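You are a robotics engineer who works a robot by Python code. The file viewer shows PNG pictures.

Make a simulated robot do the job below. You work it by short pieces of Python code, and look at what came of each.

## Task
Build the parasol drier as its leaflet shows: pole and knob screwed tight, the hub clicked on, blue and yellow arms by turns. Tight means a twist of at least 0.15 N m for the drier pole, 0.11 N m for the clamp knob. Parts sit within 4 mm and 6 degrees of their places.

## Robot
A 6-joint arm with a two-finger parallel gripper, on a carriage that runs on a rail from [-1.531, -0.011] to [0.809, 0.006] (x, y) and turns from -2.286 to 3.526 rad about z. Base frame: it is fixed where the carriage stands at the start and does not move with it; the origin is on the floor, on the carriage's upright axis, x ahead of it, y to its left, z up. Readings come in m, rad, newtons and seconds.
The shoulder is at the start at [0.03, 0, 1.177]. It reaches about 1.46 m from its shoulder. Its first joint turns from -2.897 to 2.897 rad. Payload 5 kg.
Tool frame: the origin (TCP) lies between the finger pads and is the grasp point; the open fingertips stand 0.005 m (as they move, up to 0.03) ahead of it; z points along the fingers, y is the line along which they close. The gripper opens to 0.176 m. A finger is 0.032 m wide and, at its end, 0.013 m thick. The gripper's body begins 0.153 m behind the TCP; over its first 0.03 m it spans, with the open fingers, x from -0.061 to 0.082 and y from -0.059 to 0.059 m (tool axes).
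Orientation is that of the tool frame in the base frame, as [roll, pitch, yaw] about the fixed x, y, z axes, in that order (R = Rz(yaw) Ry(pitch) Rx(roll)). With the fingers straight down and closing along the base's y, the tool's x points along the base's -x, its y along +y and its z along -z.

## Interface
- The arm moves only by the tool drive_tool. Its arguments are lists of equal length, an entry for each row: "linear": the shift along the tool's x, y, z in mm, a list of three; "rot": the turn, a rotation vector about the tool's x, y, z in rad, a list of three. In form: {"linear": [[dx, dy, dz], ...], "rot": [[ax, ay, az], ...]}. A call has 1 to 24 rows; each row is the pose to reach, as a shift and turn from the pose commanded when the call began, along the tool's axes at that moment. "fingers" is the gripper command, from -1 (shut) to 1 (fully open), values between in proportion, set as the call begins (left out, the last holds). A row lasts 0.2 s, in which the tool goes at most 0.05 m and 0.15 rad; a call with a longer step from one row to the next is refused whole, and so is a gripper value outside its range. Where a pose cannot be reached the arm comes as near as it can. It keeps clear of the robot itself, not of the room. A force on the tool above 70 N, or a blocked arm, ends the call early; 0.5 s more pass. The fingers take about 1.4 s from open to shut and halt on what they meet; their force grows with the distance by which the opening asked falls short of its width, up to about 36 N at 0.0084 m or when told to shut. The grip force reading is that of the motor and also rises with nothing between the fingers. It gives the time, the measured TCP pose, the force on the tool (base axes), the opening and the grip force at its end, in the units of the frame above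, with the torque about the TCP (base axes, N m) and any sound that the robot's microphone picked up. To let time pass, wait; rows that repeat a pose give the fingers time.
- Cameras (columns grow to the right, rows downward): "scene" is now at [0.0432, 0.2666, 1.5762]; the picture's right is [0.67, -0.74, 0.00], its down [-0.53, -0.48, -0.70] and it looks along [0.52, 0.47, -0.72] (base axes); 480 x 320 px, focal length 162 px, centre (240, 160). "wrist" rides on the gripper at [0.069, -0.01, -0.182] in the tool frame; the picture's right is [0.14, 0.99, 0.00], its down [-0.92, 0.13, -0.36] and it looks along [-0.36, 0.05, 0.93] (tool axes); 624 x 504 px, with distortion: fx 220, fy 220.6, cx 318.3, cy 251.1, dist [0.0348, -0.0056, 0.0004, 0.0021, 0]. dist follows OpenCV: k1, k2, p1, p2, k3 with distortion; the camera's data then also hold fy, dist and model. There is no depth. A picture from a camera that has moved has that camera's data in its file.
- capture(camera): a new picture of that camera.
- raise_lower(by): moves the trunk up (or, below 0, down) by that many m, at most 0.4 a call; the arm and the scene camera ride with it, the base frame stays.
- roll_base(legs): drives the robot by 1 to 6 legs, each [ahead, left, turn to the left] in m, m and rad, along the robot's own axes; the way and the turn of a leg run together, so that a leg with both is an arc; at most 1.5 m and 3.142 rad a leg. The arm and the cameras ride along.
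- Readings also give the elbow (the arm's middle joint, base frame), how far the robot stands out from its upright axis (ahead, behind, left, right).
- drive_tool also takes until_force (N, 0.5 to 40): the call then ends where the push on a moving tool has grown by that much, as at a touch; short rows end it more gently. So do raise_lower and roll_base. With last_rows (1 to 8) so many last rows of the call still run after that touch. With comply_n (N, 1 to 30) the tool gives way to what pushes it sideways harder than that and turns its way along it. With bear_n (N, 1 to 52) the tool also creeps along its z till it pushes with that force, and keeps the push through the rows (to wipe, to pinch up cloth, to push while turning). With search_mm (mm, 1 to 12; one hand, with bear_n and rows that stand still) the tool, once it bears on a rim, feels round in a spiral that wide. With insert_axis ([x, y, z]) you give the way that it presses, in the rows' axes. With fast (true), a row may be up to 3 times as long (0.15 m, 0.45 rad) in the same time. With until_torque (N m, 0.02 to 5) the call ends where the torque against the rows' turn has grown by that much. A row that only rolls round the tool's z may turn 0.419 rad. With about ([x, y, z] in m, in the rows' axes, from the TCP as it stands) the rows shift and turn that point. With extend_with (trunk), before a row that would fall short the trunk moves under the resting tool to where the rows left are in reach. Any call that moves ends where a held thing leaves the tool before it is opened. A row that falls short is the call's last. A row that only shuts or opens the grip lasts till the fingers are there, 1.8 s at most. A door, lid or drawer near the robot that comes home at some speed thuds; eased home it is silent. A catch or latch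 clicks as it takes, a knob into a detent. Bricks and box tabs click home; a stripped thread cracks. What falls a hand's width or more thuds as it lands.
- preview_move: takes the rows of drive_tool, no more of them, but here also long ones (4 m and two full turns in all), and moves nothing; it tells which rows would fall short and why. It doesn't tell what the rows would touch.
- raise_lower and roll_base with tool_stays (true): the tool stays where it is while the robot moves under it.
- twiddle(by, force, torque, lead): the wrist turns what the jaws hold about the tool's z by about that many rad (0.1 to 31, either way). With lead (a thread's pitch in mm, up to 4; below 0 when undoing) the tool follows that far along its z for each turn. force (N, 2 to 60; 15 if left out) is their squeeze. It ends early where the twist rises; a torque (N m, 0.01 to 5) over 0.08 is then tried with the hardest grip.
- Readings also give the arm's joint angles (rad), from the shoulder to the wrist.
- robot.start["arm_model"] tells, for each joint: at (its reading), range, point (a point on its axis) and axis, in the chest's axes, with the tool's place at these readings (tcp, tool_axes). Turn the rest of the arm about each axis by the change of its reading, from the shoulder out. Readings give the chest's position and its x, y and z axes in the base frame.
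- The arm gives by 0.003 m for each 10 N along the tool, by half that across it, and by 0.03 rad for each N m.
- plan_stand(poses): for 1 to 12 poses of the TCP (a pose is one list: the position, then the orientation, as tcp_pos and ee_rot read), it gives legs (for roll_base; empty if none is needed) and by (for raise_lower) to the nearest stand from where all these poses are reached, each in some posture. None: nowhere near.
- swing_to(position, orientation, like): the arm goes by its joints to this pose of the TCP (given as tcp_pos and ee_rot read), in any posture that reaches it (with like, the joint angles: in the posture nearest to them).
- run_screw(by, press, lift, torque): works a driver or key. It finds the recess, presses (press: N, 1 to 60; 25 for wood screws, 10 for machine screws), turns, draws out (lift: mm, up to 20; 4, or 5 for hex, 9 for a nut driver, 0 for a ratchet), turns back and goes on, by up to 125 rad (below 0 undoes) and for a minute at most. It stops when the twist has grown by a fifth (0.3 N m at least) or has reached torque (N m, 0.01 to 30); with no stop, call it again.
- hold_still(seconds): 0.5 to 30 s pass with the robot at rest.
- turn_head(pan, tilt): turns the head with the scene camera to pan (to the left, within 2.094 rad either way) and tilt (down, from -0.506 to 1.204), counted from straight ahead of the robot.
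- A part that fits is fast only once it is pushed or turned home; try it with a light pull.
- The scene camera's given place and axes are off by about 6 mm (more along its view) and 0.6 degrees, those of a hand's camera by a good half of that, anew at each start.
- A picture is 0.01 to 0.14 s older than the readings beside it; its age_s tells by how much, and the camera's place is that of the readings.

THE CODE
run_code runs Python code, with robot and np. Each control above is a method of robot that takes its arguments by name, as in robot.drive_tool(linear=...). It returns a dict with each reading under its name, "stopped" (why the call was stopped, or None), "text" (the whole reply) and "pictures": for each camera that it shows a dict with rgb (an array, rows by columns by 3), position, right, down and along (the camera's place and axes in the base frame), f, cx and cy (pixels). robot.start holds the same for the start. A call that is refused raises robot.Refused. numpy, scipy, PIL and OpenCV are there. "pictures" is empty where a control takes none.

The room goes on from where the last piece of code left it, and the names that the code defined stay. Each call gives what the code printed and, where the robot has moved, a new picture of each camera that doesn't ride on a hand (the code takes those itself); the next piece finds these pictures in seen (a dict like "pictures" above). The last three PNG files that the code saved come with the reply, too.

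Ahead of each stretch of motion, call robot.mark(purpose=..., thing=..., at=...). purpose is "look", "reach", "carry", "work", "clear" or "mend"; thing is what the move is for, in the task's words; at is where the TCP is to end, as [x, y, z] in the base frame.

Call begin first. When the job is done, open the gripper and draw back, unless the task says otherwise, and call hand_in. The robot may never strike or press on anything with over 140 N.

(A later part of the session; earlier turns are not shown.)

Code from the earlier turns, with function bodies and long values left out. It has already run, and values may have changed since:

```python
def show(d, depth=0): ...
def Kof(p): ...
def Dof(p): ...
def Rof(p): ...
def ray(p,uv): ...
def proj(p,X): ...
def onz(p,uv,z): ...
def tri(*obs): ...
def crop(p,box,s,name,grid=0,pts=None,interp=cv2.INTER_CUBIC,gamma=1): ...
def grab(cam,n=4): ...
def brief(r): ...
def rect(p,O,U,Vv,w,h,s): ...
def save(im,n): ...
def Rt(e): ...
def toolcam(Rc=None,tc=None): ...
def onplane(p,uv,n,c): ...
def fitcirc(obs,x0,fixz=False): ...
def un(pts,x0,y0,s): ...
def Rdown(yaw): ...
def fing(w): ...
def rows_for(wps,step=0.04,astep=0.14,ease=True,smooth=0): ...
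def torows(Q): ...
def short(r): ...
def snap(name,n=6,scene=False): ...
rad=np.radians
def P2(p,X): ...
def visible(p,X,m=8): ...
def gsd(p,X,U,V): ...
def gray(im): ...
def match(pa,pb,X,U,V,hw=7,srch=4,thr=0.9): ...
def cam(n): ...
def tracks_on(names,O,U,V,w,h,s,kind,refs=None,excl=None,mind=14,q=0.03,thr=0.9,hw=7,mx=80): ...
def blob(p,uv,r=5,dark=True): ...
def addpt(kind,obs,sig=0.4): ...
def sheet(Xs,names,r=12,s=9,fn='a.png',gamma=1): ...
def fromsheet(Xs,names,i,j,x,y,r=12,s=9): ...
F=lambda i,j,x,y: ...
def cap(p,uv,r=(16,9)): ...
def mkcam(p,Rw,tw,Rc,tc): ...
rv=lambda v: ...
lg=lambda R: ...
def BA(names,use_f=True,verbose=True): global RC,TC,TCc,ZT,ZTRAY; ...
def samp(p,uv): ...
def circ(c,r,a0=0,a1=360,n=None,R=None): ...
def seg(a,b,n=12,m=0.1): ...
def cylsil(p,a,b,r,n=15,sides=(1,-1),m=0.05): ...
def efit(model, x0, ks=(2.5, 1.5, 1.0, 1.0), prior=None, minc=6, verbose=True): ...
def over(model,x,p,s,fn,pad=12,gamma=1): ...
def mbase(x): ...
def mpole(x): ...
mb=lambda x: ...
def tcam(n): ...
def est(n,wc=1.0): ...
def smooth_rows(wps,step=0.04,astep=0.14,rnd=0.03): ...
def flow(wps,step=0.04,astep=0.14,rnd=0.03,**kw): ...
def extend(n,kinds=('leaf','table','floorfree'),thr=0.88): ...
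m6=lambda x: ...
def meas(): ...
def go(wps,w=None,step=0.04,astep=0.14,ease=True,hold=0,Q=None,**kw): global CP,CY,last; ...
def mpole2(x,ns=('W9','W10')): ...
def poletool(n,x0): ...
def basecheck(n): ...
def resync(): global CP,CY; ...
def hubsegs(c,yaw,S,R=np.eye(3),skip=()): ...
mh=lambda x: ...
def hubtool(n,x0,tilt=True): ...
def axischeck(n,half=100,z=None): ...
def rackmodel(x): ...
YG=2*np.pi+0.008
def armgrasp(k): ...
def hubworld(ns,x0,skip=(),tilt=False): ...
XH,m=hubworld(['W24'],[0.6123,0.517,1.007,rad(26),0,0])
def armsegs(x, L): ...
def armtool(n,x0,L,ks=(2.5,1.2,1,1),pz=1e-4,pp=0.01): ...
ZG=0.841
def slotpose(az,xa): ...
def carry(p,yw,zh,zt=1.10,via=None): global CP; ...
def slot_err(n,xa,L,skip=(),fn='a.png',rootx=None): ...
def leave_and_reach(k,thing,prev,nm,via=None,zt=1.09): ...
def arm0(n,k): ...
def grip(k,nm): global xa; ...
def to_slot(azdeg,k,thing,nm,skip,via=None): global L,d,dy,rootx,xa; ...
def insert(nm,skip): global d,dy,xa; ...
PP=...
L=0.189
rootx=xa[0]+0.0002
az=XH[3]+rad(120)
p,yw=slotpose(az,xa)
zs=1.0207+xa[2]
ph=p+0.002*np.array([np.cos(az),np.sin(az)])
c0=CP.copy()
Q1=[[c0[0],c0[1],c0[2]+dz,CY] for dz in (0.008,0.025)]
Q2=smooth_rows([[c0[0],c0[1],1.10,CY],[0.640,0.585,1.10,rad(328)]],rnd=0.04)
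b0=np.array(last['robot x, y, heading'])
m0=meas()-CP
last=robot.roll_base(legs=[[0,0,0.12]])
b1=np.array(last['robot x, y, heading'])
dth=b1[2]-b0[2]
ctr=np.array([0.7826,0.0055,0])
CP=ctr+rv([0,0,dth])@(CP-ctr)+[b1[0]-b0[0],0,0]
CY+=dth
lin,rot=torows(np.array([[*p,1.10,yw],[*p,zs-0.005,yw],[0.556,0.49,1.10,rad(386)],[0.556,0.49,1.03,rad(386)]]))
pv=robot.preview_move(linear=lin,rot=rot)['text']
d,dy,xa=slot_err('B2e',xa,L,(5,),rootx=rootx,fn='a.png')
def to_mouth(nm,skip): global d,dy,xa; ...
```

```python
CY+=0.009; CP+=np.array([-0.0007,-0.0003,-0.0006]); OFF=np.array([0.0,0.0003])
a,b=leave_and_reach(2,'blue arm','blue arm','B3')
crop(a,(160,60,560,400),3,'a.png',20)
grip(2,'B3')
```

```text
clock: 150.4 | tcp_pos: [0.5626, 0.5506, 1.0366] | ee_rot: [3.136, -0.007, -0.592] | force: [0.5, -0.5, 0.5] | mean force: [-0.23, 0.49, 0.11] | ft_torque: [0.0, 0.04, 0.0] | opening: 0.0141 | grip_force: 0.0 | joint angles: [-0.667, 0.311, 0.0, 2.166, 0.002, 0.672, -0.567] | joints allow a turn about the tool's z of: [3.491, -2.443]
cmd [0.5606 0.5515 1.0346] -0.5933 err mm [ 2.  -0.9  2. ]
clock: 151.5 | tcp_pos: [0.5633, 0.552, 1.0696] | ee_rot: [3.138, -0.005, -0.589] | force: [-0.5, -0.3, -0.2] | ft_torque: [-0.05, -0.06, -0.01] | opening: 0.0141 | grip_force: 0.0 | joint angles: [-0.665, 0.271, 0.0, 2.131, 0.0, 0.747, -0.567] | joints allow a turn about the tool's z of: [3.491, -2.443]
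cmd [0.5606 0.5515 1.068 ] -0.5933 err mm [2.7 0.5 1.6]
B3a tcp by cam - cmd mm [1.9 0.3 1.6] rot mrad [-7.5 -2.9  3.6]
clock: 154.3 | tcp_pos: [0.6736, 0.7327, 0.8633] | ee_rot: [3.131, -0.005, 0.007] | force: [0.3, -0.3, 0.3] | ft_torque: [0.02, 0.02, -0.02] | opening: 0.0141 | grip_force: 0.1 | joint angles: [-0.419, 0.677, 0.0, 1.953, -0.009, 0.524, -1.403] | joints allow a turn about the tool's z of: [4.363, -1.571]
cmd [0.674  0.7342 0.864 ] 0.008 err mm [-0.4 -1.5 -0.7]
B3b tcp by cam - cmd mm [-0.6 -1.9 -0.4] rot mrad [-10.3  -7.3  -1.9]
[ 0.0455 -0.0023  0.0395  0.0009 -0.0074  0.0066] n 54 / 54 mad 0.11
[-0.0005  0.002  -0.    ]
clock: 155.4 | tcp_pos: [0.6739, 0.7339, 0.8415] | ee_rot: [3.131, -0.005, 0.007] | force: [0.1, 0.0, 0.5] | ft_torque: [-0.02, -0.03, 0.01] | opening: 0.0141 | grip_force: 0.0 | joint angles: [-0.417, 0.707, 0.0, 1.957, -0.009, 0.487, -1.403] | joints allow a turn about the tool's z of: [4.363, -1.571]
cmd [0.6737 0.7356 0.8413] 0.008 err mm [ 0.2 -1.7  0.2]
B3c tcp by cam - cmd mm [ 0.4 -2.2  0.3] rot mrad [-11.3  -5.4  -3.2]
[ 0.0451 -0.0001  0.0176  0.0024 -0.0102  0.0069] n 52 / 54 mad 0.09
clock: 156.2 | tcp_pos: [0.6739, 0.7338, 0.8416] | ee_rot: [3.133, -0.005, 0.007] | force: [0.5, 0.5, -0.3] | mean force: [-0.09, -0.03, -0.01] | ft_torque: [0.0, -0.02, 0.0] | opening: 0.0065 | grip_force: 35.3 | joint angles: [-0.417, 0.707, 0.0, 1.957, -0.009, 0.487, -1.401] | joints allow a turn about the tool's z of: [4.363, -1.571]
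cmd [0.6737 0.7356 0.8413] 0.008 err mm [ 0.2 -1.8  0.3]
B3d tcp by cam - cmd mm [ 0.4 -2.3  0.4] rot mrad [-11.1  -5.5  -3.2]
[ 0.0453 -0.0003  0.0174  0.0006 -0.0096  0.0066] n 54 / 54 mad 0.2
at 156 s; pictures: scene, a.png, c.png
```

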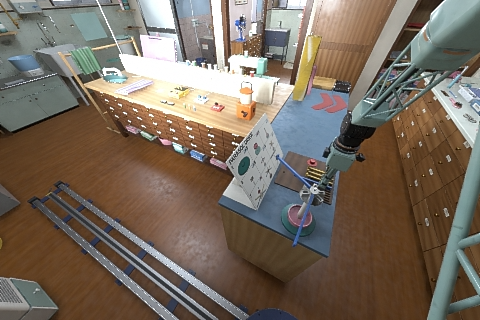

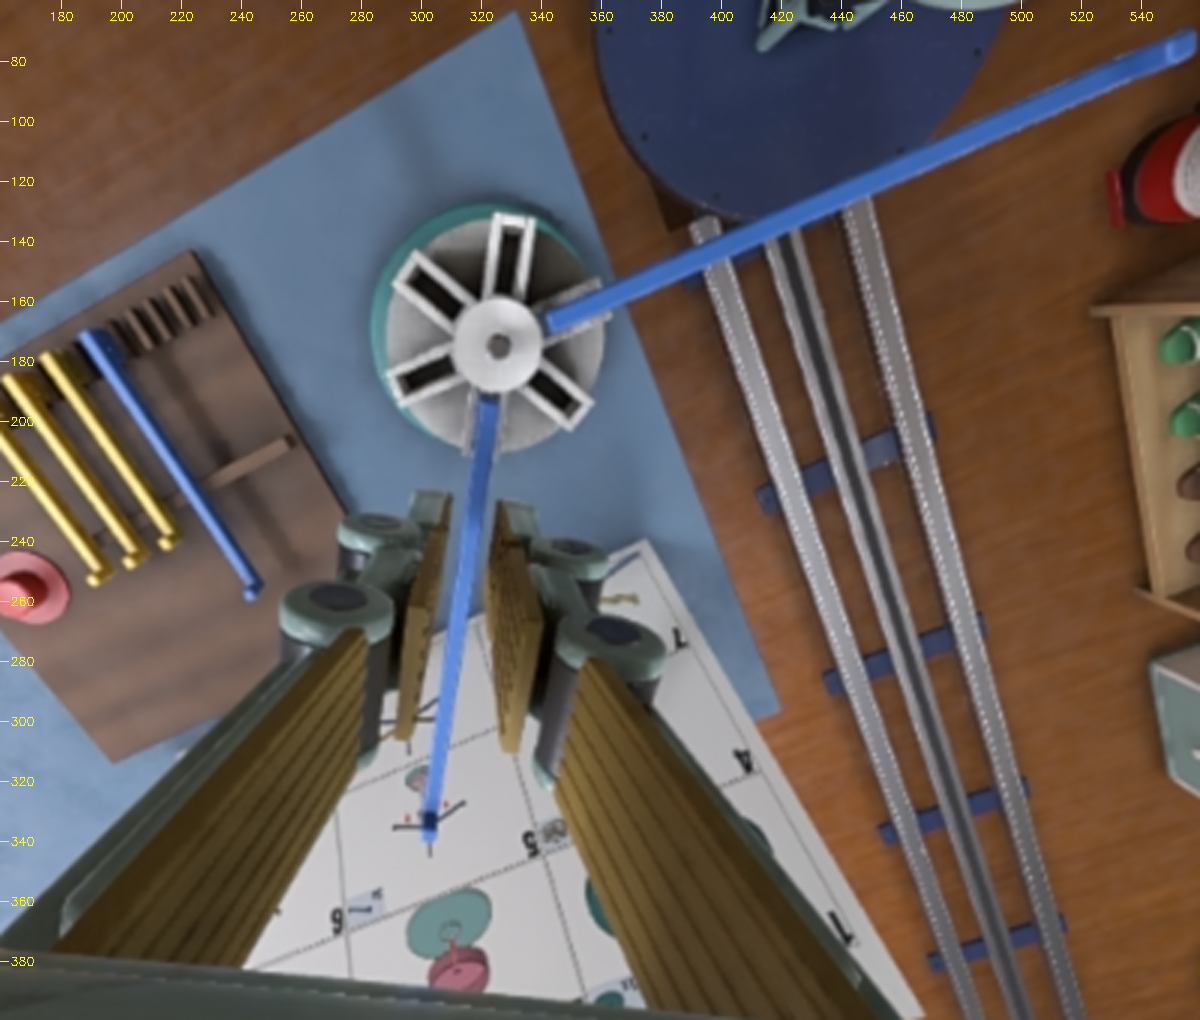

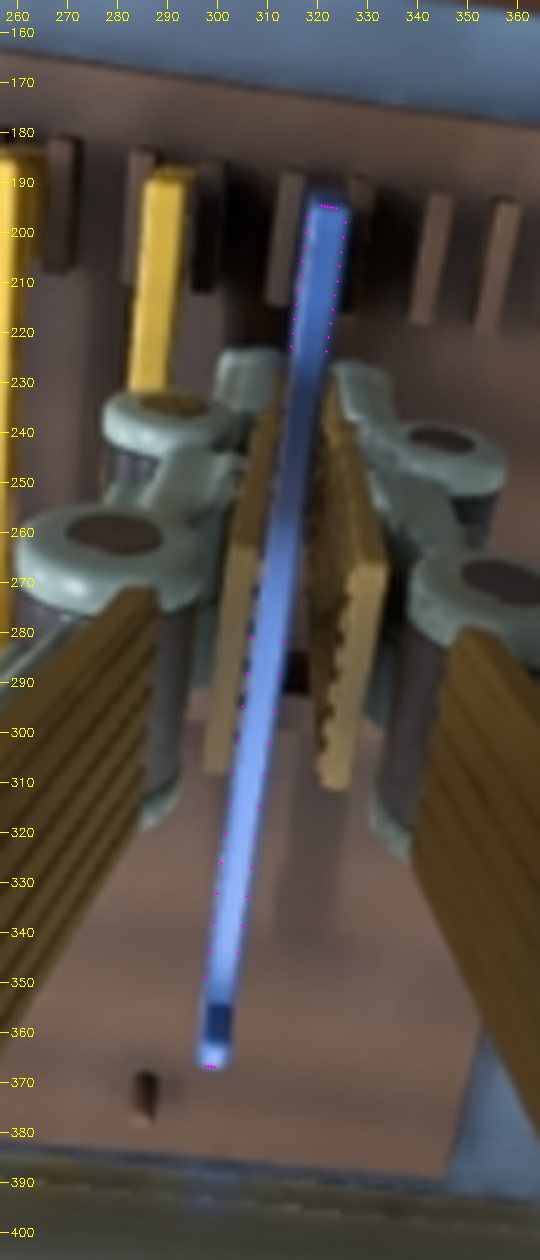

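```python
def carry(p,yw,zh,zt=1.10,via=None):
    global CP
    c0=CP.copy(); Q1=[[c0[0],c0[1],c0[2]+dz,CY] for dz in (0.008,0.025,0.06)]
    CP=np.array(Q1[-1][:3]); fr=0.2/(0.2+np.linalg.norm(p-c0[:2])) if yw<CY else 0
    Q2=smooth_rows([[c0[0],c0[1],zt,CY+fr*(yw-CY)]]+(via or [])+[[*p,zt,yw],[*p,zh+0.008,yw]],rnd=0.04); Q3=[[*p,zh+0.002,yw],[*p,zh,yw]]
    CP=c0
    return go(None,Q=np.vstack([Q1,Q2,Q3]))
to_slot(26,2,'blue arm','B3',(1,5))
to_mouth('B3',(1,5))
insert('B3',(1,5))
```

```text
every row is in reach
clock: 162.2 | tcp_pos: [0.6697, 0.5464, 1.0716] | ee_rot: [-3.128, -0.003, -2.681] | force: [0.4, -0.4, -0.3] | ft_torque: [-0.01, 0.0, 0.01] | opening: 0.0065 | grip_force: 35.9 | joint angles: [-0.48, 0.223, 0.0, 2.206, 0.002, 0.726, 1.337] | joints allow a turn about the tool's z of: [1.571, -4.363]
cmd [0.6693 0.5451 1.0691] -2.6873 err mm [0.4 1.3 2.5]
B3e tcp by cam - cmd mm [0.9 0.1 2.3] rot mrad [-13.6  -1.4   6.3]
[ 0.0455 -0.0008  0.0174 -0.0085 -0.0118  0.0067] n 54 / 54 mad 0.17
[ 0.0643  0.0003  0.0628 -0.0063] n 164 / 171 mad 0.11
slot-tab tool mm [ 2.81  0.8  12.57] world [ -2.84  -0.7  -12.57] dyaw deg -0.85 hub world [0.6122 0.5164 1.0082]
clock: 163.2 | tcp_pos: [0.668, 0.5457, 1.0608] | ee_rot: [-3.131, -0.003, -2.701] | force: [0.3, -0.7, 0.2] | ft_torque: [0.0, 0.0, 0.0] | opening: 0.0065 | grip_force: 35.0 | joint angles: [-0.487, 0.236, 0.0, 2.215, 0.0, 0.703, 1.363] | joints allow a turn about the tool's z of: [1.571, -4.363]
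cmd [0.6669 0.5441 1.0595] -2.6976 err mm [1.1 1.6 1.3]
B3f tcp by cam - cmd mm [1.7 1.2 1.2] rot mrad [-12.5  -3.   -1.4]
[ 0.0454 -0.0009  0.0174 -0.0092 -0.0108  0.0065] n 53 / 54 mad 0.2
[ 0.0613 -0.0015  0.053   0.01  ] n 155 / 171 mad 0.19
slot-tab tool mm [-0.22 -0.49  2.8 ] world [ 0.42 -0.38 -2.79] dyaw deg 0.05 hub world [0.6132 0.5169 1.0076]
clock: 165.9 | tcp_pos: [0.6693, 0.5428, 1.0368] | ee_rot: [-3.131, -0.001, -2.701] | force: [0.3, 0.3, 1.1] | ft_torque: [-0.05, 0.02, 0.0] | opening: 0.0065 | grip_force: 35.2 | joint angles: [-0.485, 0.264, 0.0, 2.243, 0.0, 0.648, 1.361] | joints allow a turn about the tool's z of: [1.571, -4.363] | stopped in row 11: the force on the tool changed by as much as was asked; the commanded pose now lies on the row's line, as far along as the tool got
cmd [0.6672 0.5438 1.0375] -2.6976 err mm [ 2.1 -1.  -0.7]
B3g tcp by cam - cmd mm [ 1.5 -1.1  0.7] rot mrad [-11.9  -2.8  -0.7]
[ 0.0457 -0.0008  0.0174 -0.0088 -0.0132  0.0067] n 45 / 54 mad 0.13
[ 0.0618 -0.0004  0.0294  0.0121] n 162 / 171 mad 0.2
slot-tab tool mm [  0.37   0.69 -20.76] world [-0.7   0.69 20.76] dyaw deg 0.19 hub world [0.6128 0.516  1.0083]
at 166 s; pictures: scene, a.png, b.png, c.png
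```

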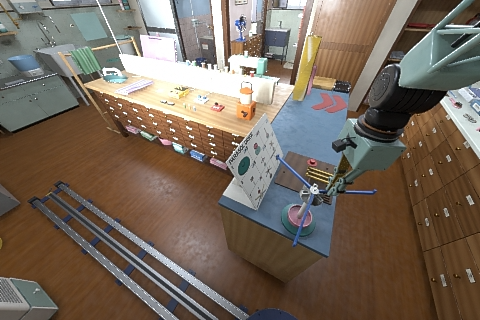

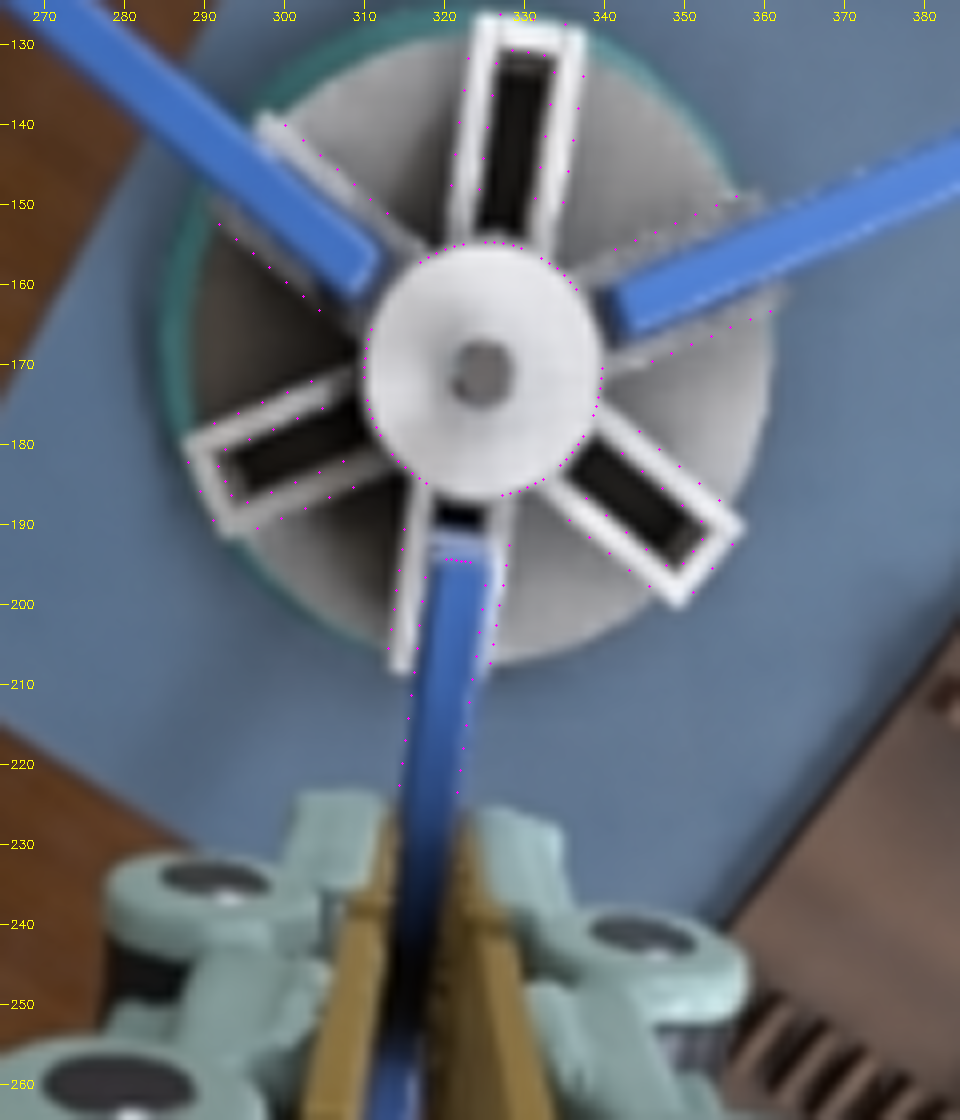

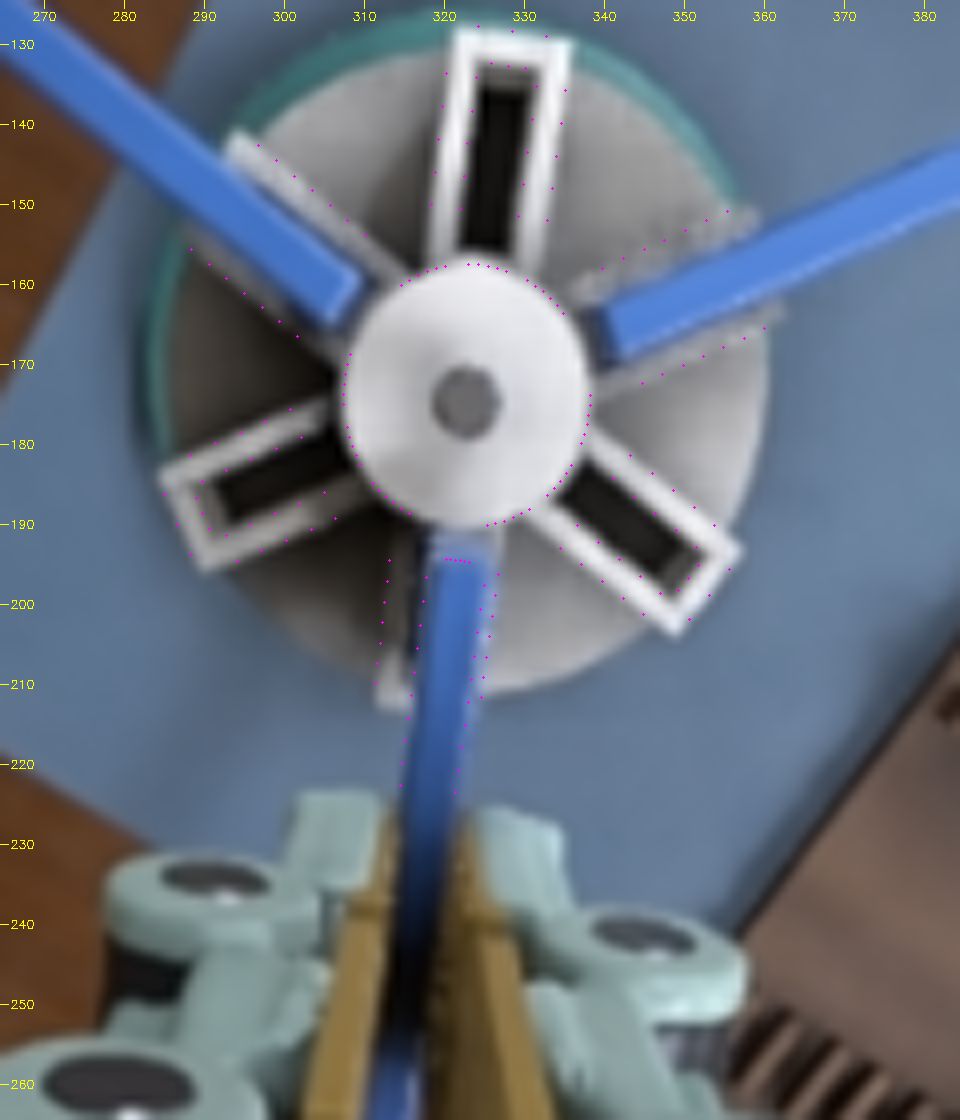

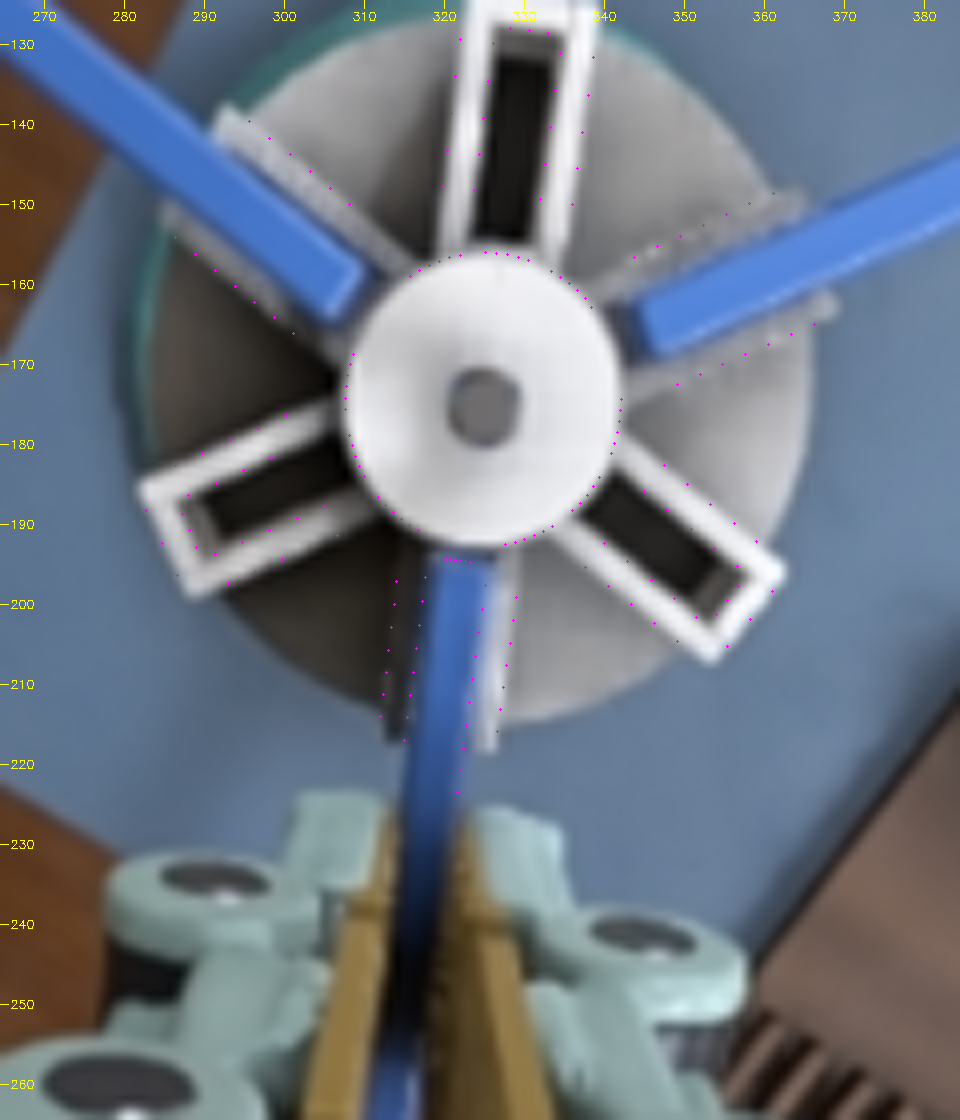

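```python
def leave_and_reach(k,thing,prev,nm,zt=1.09):
    robot.mark(purpose='clear',thing=prev,at=[CP[0],CP[1],1.07])
    go([[*CP,CY]],w=0.0135)
    go([[CP[0],CP[1],1.068,CY]],step=0.02)
    a=snap(nm+'a')
    g=armgrasp(k)+np.array([0.0003,0.0012])
    robot.mark(purpose='reach',thing=thing,at=[*g,ZG])
    flow([[CP[0],CP[1],zt,CY+0.04*(YG-CY)],[*g,zt-0.01,CY+0.62*(YG-CY)],[*g,0.92,YG],[*g,0.864,YG]],rnd=0.06)
    b=snap(nm+'b')
    return a,b
a,b=leave_and_reach(3,'yellow arm','blue arm','Y1')
crop(a,(60,0,600,400),2.5,'a.png',20)
grip(3,'Y1')
```

```text
clock: 166.6 | tcp_pos: [0.6693, 0.5428, 1.0368] | ee_rot: [-3.131, -0.003, -2.701] | force: [0.5, -0.5, 0.9] | mean force: [0.32, 0.09, 0.27] | ft_torque: [-0.01, -0.02, 0.01] | opening: 0.0139 | grip_force: 0.0 | joint angles: [-0.485, 0.264, 0.0, 2.243, 0.0, 0.648, 1.361] | joints allow a turn about the tool's z of: [1.571, -4.363]
cmd [0.6672 0.5438 1.0375] -2.6976 err mm [ 2.1 -1.  -0.7]
clock: 167.5 | tcp_pos: [0.669, 0.5465, 1.0669] | ee_rot: [-3.133, -0.003, -2.701] | force: [0.6, 1.2, 0.5] | ft_torque: [-0.01, -0.01, 0.04] | opening: 0.0139 | grip_force: 0.1 | joint angles: [-0.483, 0.227, 0.0, 2.21, 0.0, 0.716, 1.36] | joints allow a turn about the tool's z of: [1.571, -4.363]
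cmd [0.6672 0.5438 1.068 ] -2.6976 err mm [ 1.8  2.7 -1.1]
Y1a tcp by cam - cmd mm [ 0.9  2.7 -0.4] rot mrad [-11.   -0.5  -0.6]
clock: 172.4 | tcp_pos: [0.6742, 0.7649, 0.8609] | ee_rot: [3.132, -0.003, 0.012] | force: [-0.5, 0.2, 0.4] | ft_torque: [-0.02, -0.01, -0.01] | opening: 0.0139 | grip_force: 0.0 | joint angles: [-0.408, 0.71, 0.0, 1.878, -0.003, 0.562, -1.422] | joints allow a turn about the tool's z of: [4.363, -1.571]
cmd [0.6742 0.7647 0.864 ] 0.008 err mm [ 0.   0.2 -3.1]
Y1b tcp by cam - cmd mm [ 0.6 -1.1 -3. ] rot mrad [-8.7 -4.5  3.7]
[ 0.044   0.0018  0.0369  0.0054 -0.009   0.0072] n 54 / 54 mad 0.09
[-0.002  -0.0019  0.    ]
clock: 173.4 | tcp_pos: [0.6733, 0.763, 0.8398] | ee_rot: [3.132, -0.003, 0.01] | force: [-0.2, 0.6, 0.0] | ft_torque: [-0.03, 0.0, -0.02] | opening: 0.0139 | grip_force: 0.2 | joint angles: [-0.41, 0.735, 0.0, 1.888, -0.005, 0.527, -1.417] | joints allow a turn about the tool's z of: [4.363, -1.571]
cmd [0.6727 0.7633 0.8425] 0.008 err mm [ 0.6 -0.3 -2.7]
Y1c tcp by cam - cmd mm [-0.7 -0.2 -4. ] rot mrad [-5.8 -5.9  1.4]
[0.0458 0.0001 0.0152 0.0041 0.0007 0.0072] n 54 / 54 mad 0.1
clock: 174.2 | tcp_pos: [0.6733, 0.7629, 0.8401] | ee_rot: [3.133, -0.003, 0.01] | force: [-0.5, 0.4, 0.7] | mean force: [-0.42, -0.07, 0.67] | ft_torque: [-0.02, 0.0, 0.0] | opening: 0.0068 | grip_force: 35.0 | joint angles: [-0.41, 0.733, 0.0, 1.89, -0.005, 0.525, -1.417] | joints allow a turn about the tool's z of: [4.363, -1.571]
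cmd [0.6727 0.7633 0.8425] 0.008 err mm [ 0.6 -0.4 -2.4]
Y1d tcp by cam - cmd mm [-0.6 -0.2 -3.8] rot mrad [-5.1 -5.9  1.4]
[ 0.0458 -0.0004  0.0152 -0.0025  0.001   0.0069] n 54 / 54 mad 0.12
at 174 s; pictures: scene, a.png, c.png
```

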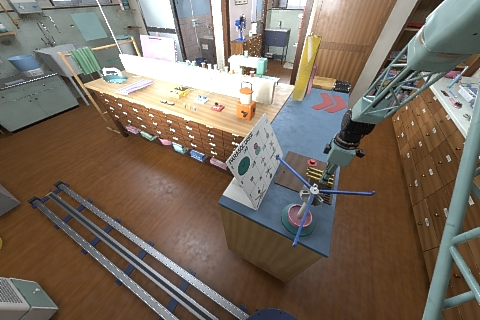

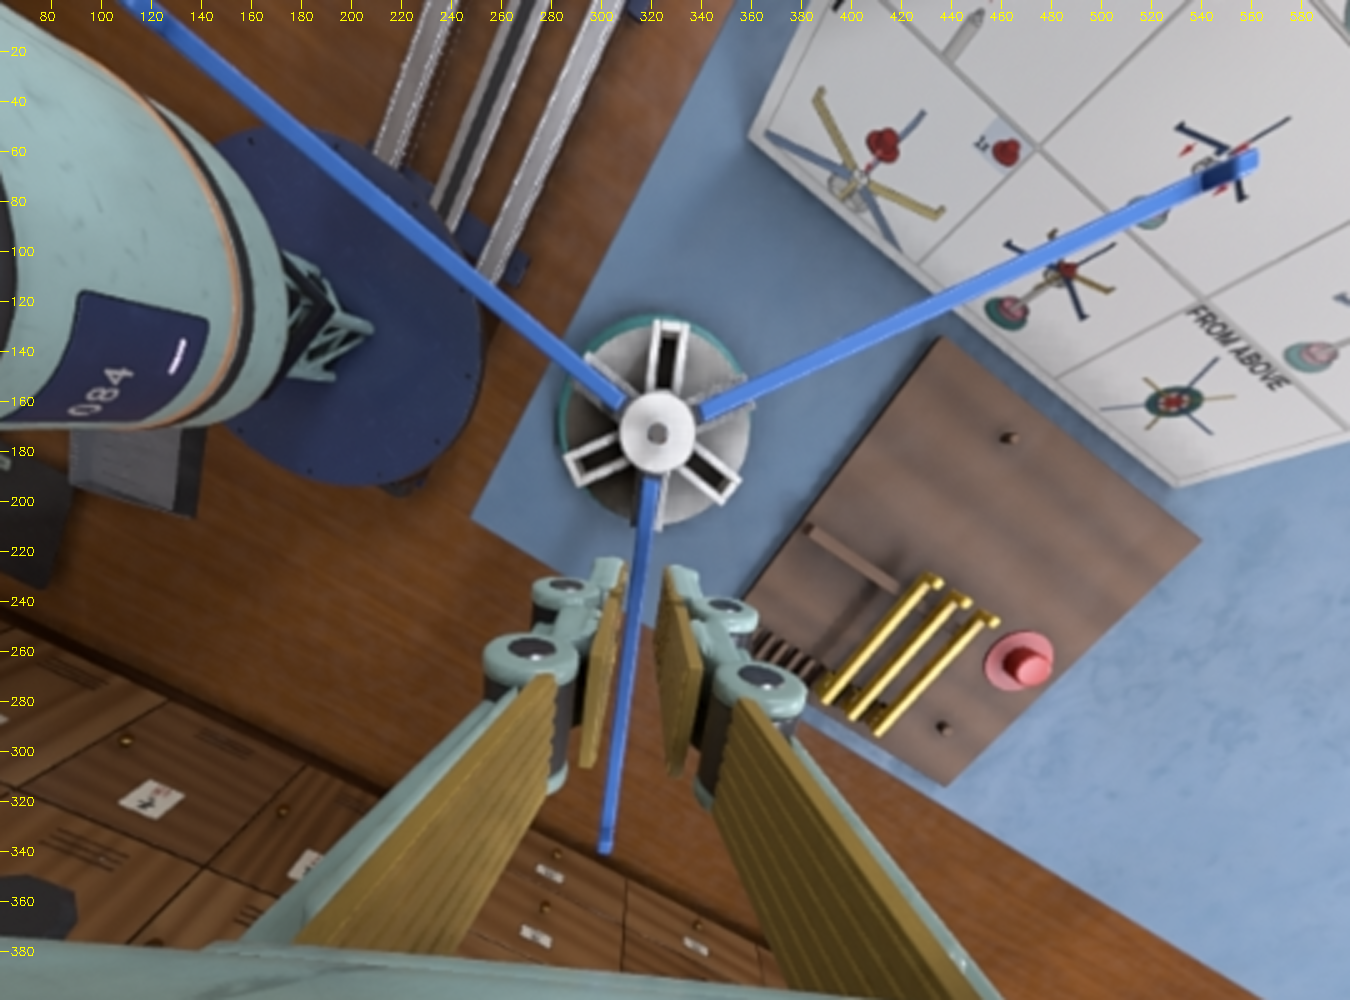

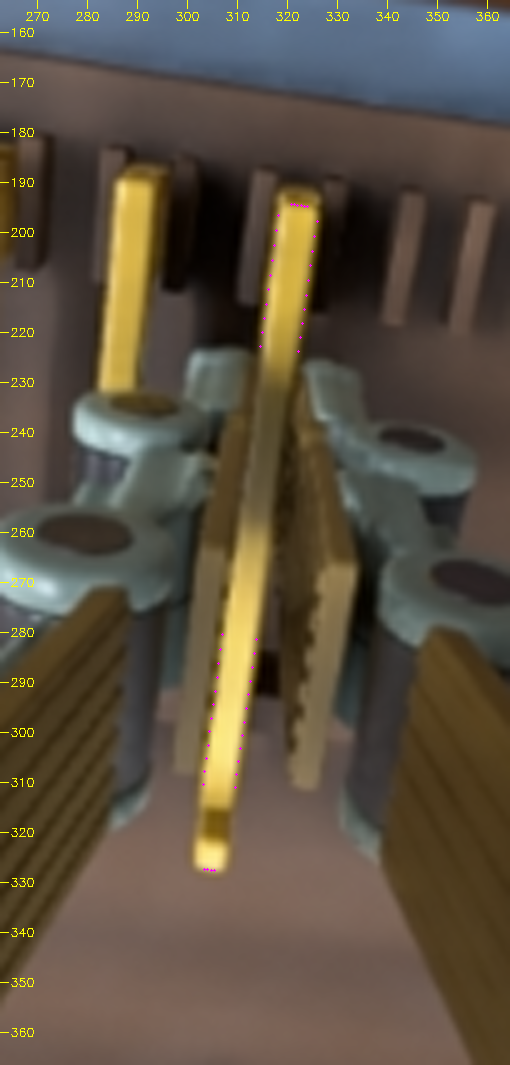

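```python
to_slot(206,3,'yellow arm','Y1',(0,2,4))
to_mouth('Y1',(0,2,4))
insert('Y1',(0,2,4))
```

```text
every row is in reach
clock: 178.4 | tcp_pos: [0.5574, 0.4882, 1.0656] | ee_rot: [3.132, 0.001, 0.452] | force: [0.2, -0.1, -0.5] | ft_torque: [-0.07, -0.01, -0.04] | opening: 0.0068 | grip_force: 35.5 | joint angles: [-0.724, 0.211, 0.0, 2.239, 0.003, 0.702, -1.552] | joints allow a turn about the tool's z of: [4.538, -1.396]
cmd [0.5546 0.4885 1.0669] 0.4512 err mm [ 2.8 -0.3 -1.3]
Y1e tcp by cam - cmd mm [ 2.   0.3 -0.5] rot mrad [-11.   -1.3  -0.1]
[ 0.0463 -0.0007  0.0152 -0.0044 -0.0047  0.0065] n 49 / 54 mad 0.11
[ 0.063  -0.0008  0.0578  0.0053] n 135 / 154 mad 0.2
slot-tab tool mm [0.72 0.05 9.84] world [ 0.69  0.17 -9.84] dyaw deg 0.05 hub world [0.6126 0.5161 1.0084]
clock: 179.3 | tcp_pos: [0.5563, 0.4891, 1.0596] | ee_rot: [3.134, 0.003, 0.452] | force: [-0.1, 0.4, 0.1] | ft_torque: [0.0, 0.04, -0.02] | opening: 0.0068 | grip_force: 35.4 | joint angles: [-0.723, 0.218, 0.0, 2.248, 0.005, 0.684, -1.555] | joints allow a turn about the tool's z of: [4.538, -1.396]
cmd [0.5553 0.4887 1.0601] 0.4518 err mm [ 1.   0.4 -0.5]
Y1f tcp by cam - cmd mm [ 1.9 -0.5 -0.9] rot mrad [-8.4 -2.   0.8]
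[ 0.0464 -0.0007  0.0152 -0.0041 -0.0057  0.0068] n 50 / 54 mad 0.15
[ 0.0618 -0.0016  0.0511  0.0033] n 142 / 154 mad 0.19
slot-tab tool mm [-0.36 -0.92  3.16] world [-0.72  0.64 -3.16] dyaw deg -0.04 hub world [0.6112 0.5167 1.0084]
clock: 181.9 | tcp_pos: [0.5561, 0.4897, 1.0373] | ee_rot: [3.134, 0.001, 0.452] | force: [-0.6, -0.2, 1.6] | ft_torque: [0.05, -0.04, 0.01] | opening: 0.0068 | grip_force: 35.6 | joint angles: [-0.724, 0.25, 0.0, 2.269, 0.003, 0.632, -1.552] | joints allow a turn about the tool's z of: [4.538, -1.396] | stopped in row 11: the force on the tool changed by as much as was asked; the commanded pose now lies on the row's line, as far along as the tool got
cmd [0.5547 0.4892 1.0366] 0.4518 err mm [1.4 0.5 0.7]
Y1g tcp by cam - cmd mm [ 1.2 -0.4 -0.8] rot mrad [-9.6 -3.2  0.3]
[ 0.0461 -0.0003  0.0152 -0.0011 -0.0003  0.0068] n 52 / 54 mad 0.11
[0.0627 0.0001 0.028  0.0035] n 135 / 154 mad 0.2
slot-tab tool mm [  0.33   0.49 -19.98] world [ 0.45 -0.13 19.99] dyaw deg 0.14 hub world [0.6121 0.5163 1.0085]
at 182 s; pictures: scene, a.png, b.png, c.png
```

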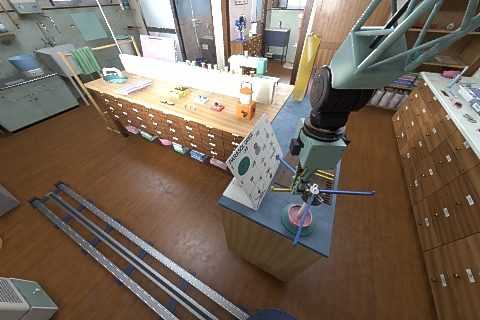

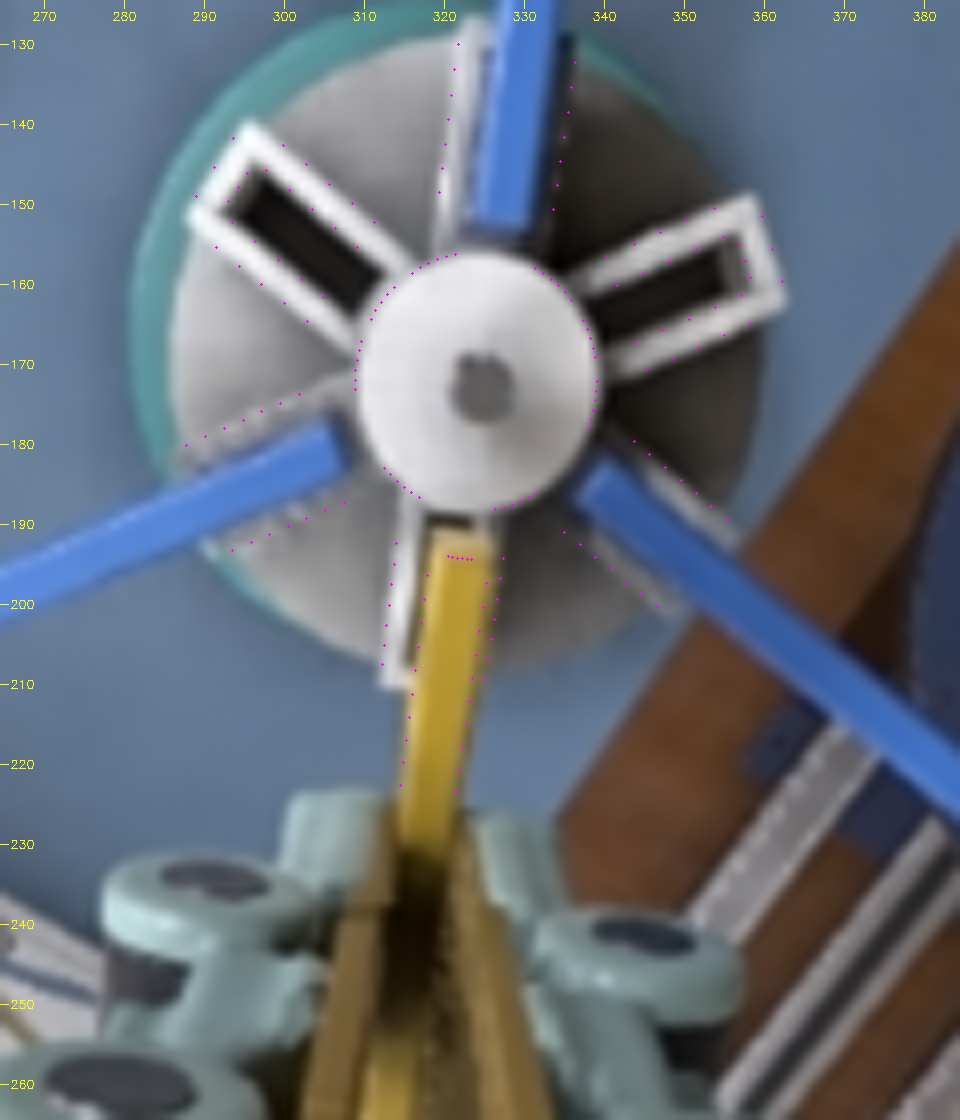

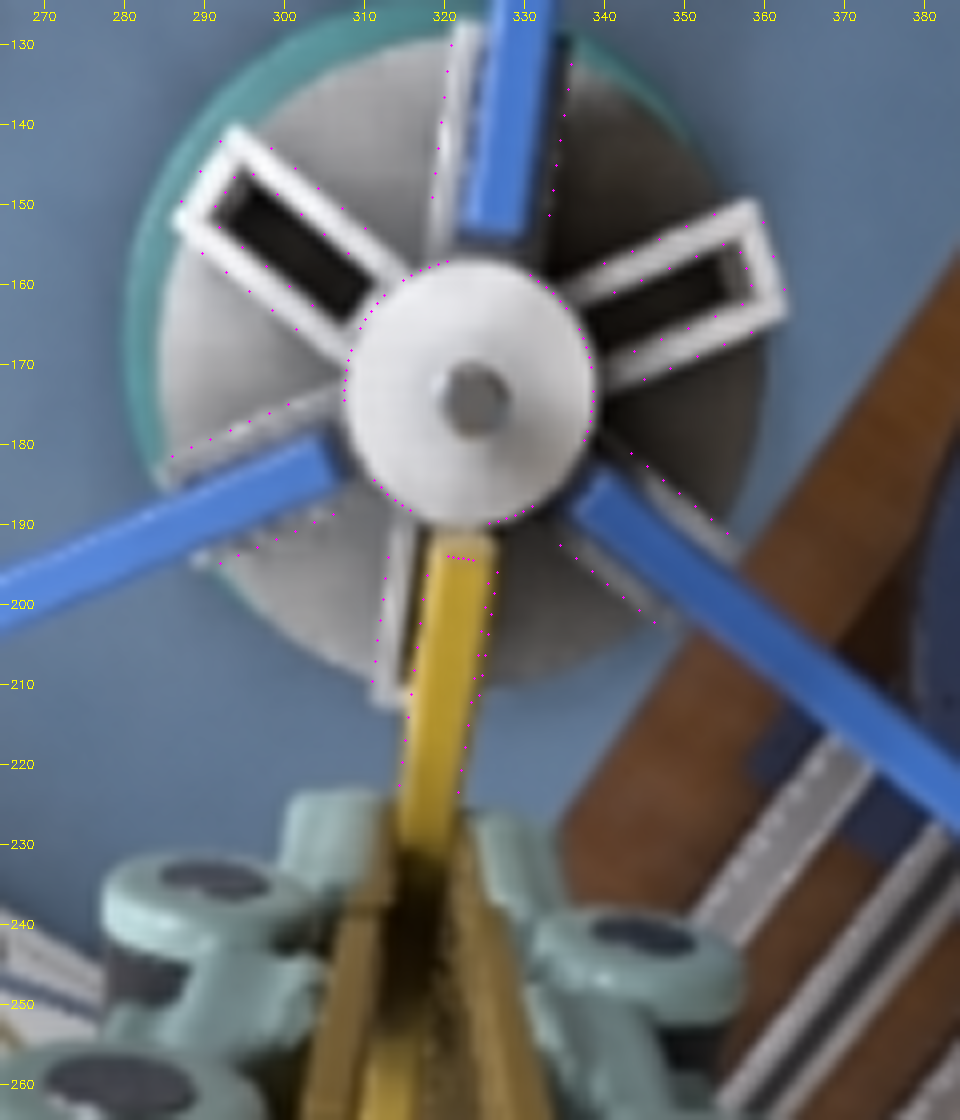

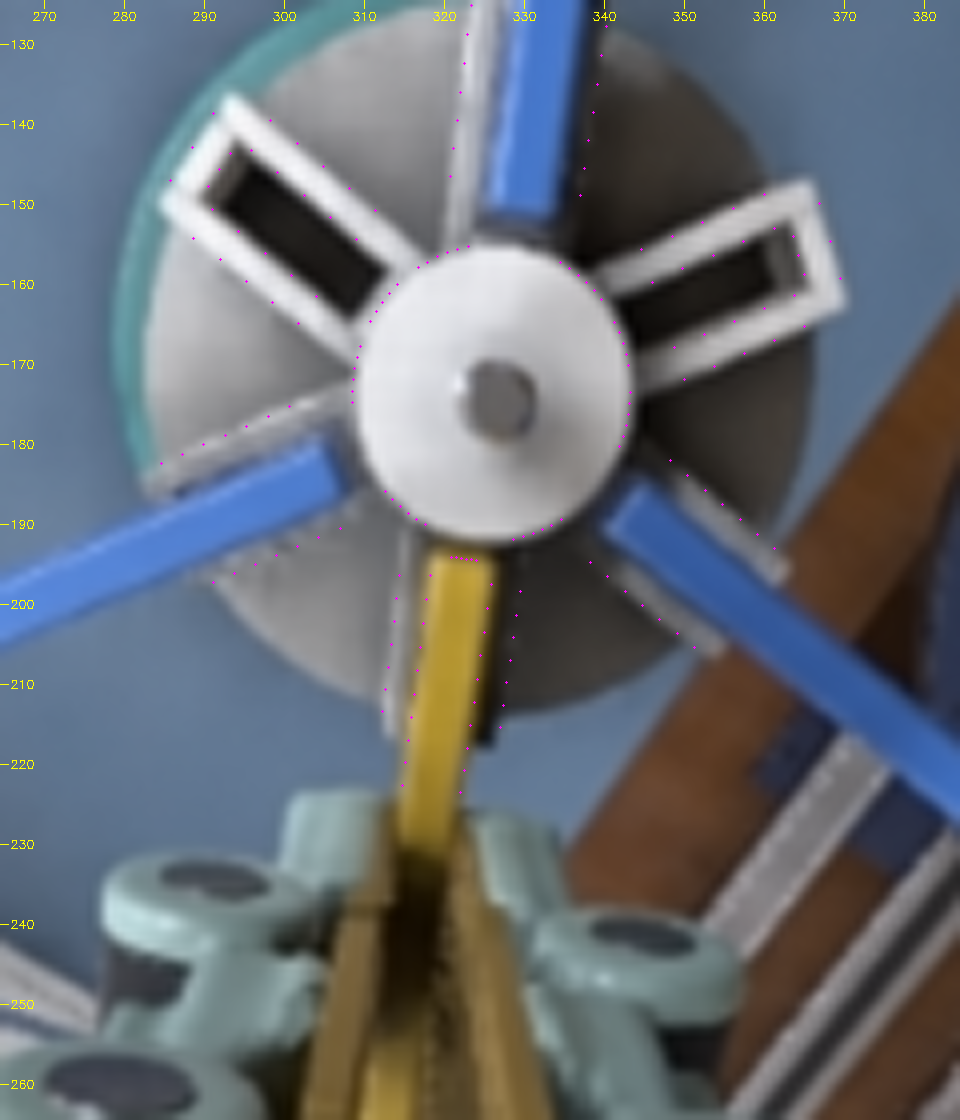

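```python
OFF=np.array([0.001,0.0003])
a,b=leave_and_reach(4,'yellow arm','yellow arm','Y2')
crop(a,(60,0,600,400),2.5,'a.png',20)
grip(4,'Y2')
```

```text
clock: 182.7 | tcp_pos: [0.556, 0.4897, 1.0372] | ee_rot: [3.134, -0.001, 0.452] | force: [0.6, 0.8, -1.0] | mean force: [0.14, -0.04, 0.27] | ft_torque: [0.03, 0.01, 0.0] | opening: 0.0142 | grip_force: 0.1 | joint angles: [-0.726, 0.25, 0.0, 2.269, 0.002, 0.632, -1.548] | joints allow a turn about the tool's z of: [4.538, -1.396]
cmd [0.5547 0.4892 1.0366] 0.4518 err mm [1.3 0.5 0.6]
clock: 183.8 | tcp_pos: [0.5557, 0.4896, 1.0682] | ee_rot: [3.134, -0.001, 0.452] | force: [-0.9, -0.8, 0.1] | ft_torque: [-0.06, -0.02, 0.01] | opening: 0.0142 | grip_force: 0.0 | joint angles: [-0.726, 0.209, 0.0, 2.238, 0.002, 0.703, -1.548] | joints allow a turn about the tool's z of: [4.538, -1.396]
cmd [0.5547 0.4892 1.068 ] 0.4518 err mm [1.  0.4 0.2]
Y2a tcp by cam - cmd mm [ 0.5  0.3 -2. ] rot mrad [-8.8 -3.9  0.1]
clock: 187.3 | tcp_pos: [0.6758, 0.7944, 0.8604] | ee_rot: [3.126, -0.002, 0.013] | force: [-0.1, 0.8, -0.4] | ft_torque: [0.01, 0.01, 0.0] | opening: 0.0142 | grip_force: 0.1 | joint angles: [-0.4, 0.737, 0.0, 1.808, -0.002, 0.613, -1.435] | joints allow a turn about the tool's z of: [4.363, -1.571]
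cmd [0.674  0.7937 0.864 ] 0.008 err mm [ 1.8  0.7 -3.6]
Y2b tcp by cam - cmd mm [ 2.5 -1.9 -3.2] rot mrad [-13.1  -3.3   5. ]
[ 0.0429 -0.0003  0.0365  0.0073  0.0019  0.0072] n 54 / 54 mad 0.07
[-0.0031  0.0003 -0.    ]
clock: 188.5 | tcp_pos: [0.6722, 0.7928, 0.8391] | ee_rot: [3.127, -0.002, 0.013] | force: [-0.3, 0.5, 0.3] | ft_torque: [-0.02, -0.01, 0.02] | opening: 0.0142 | grip_force: 0.0 | joint angles: [-0.405, 0.763, 0.0, 1.812, -0.002, 0.581, -1.431] | joints allow a turn about the tool's z of: [4.363, -1.571]
cmd [0.6718 0.7939 0.8427] 0.008 err mm [ 0.4 -1.1 -3.6]
Y2c tcp by cam - cmd mm [ 1.  -1.4 -2.6] rot mrad [-14.1  -3.3   7.1]
[ 0.0461  0.0014  0.0155  0.0083 -0.0002  0.0071] n 54 / 54 mad 0.1
clock: 189.4 | tcp_pos: [0.6733, 0.7923, 0.8404] | ee_rot: [3.128, -0.003, 0.014] | force: [0.7, 0.2, -0.5] | mean force: [0.54, 0.0, 0.1] | ft_torque: [0.0, -0.04, -0.02] | opening: 0.0068 | grip_force: 34.3 | joint angles: [-0.405, 0.761, 0.0, 1.813, -0.002, 0.579, -1.431] | joints allow a turn about the tool's z of: [4.363, -1.571]
cmd [0.6718 0.7926 0.8427] 0.008 err mm [ 1.5 -0.3 -2.3]
Y2d tcp by cam - cmd mm [ 0.2 -1.8 -2.9] rot mrad [-13.6  -2.7   7.1]
[ 0.0456 -0.0004  0.0159 -0.0017 -0.0038  0.007 ] n 54 / 54 mad 0.09
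at 189 s; pictures: scene, a.png, c.png
```

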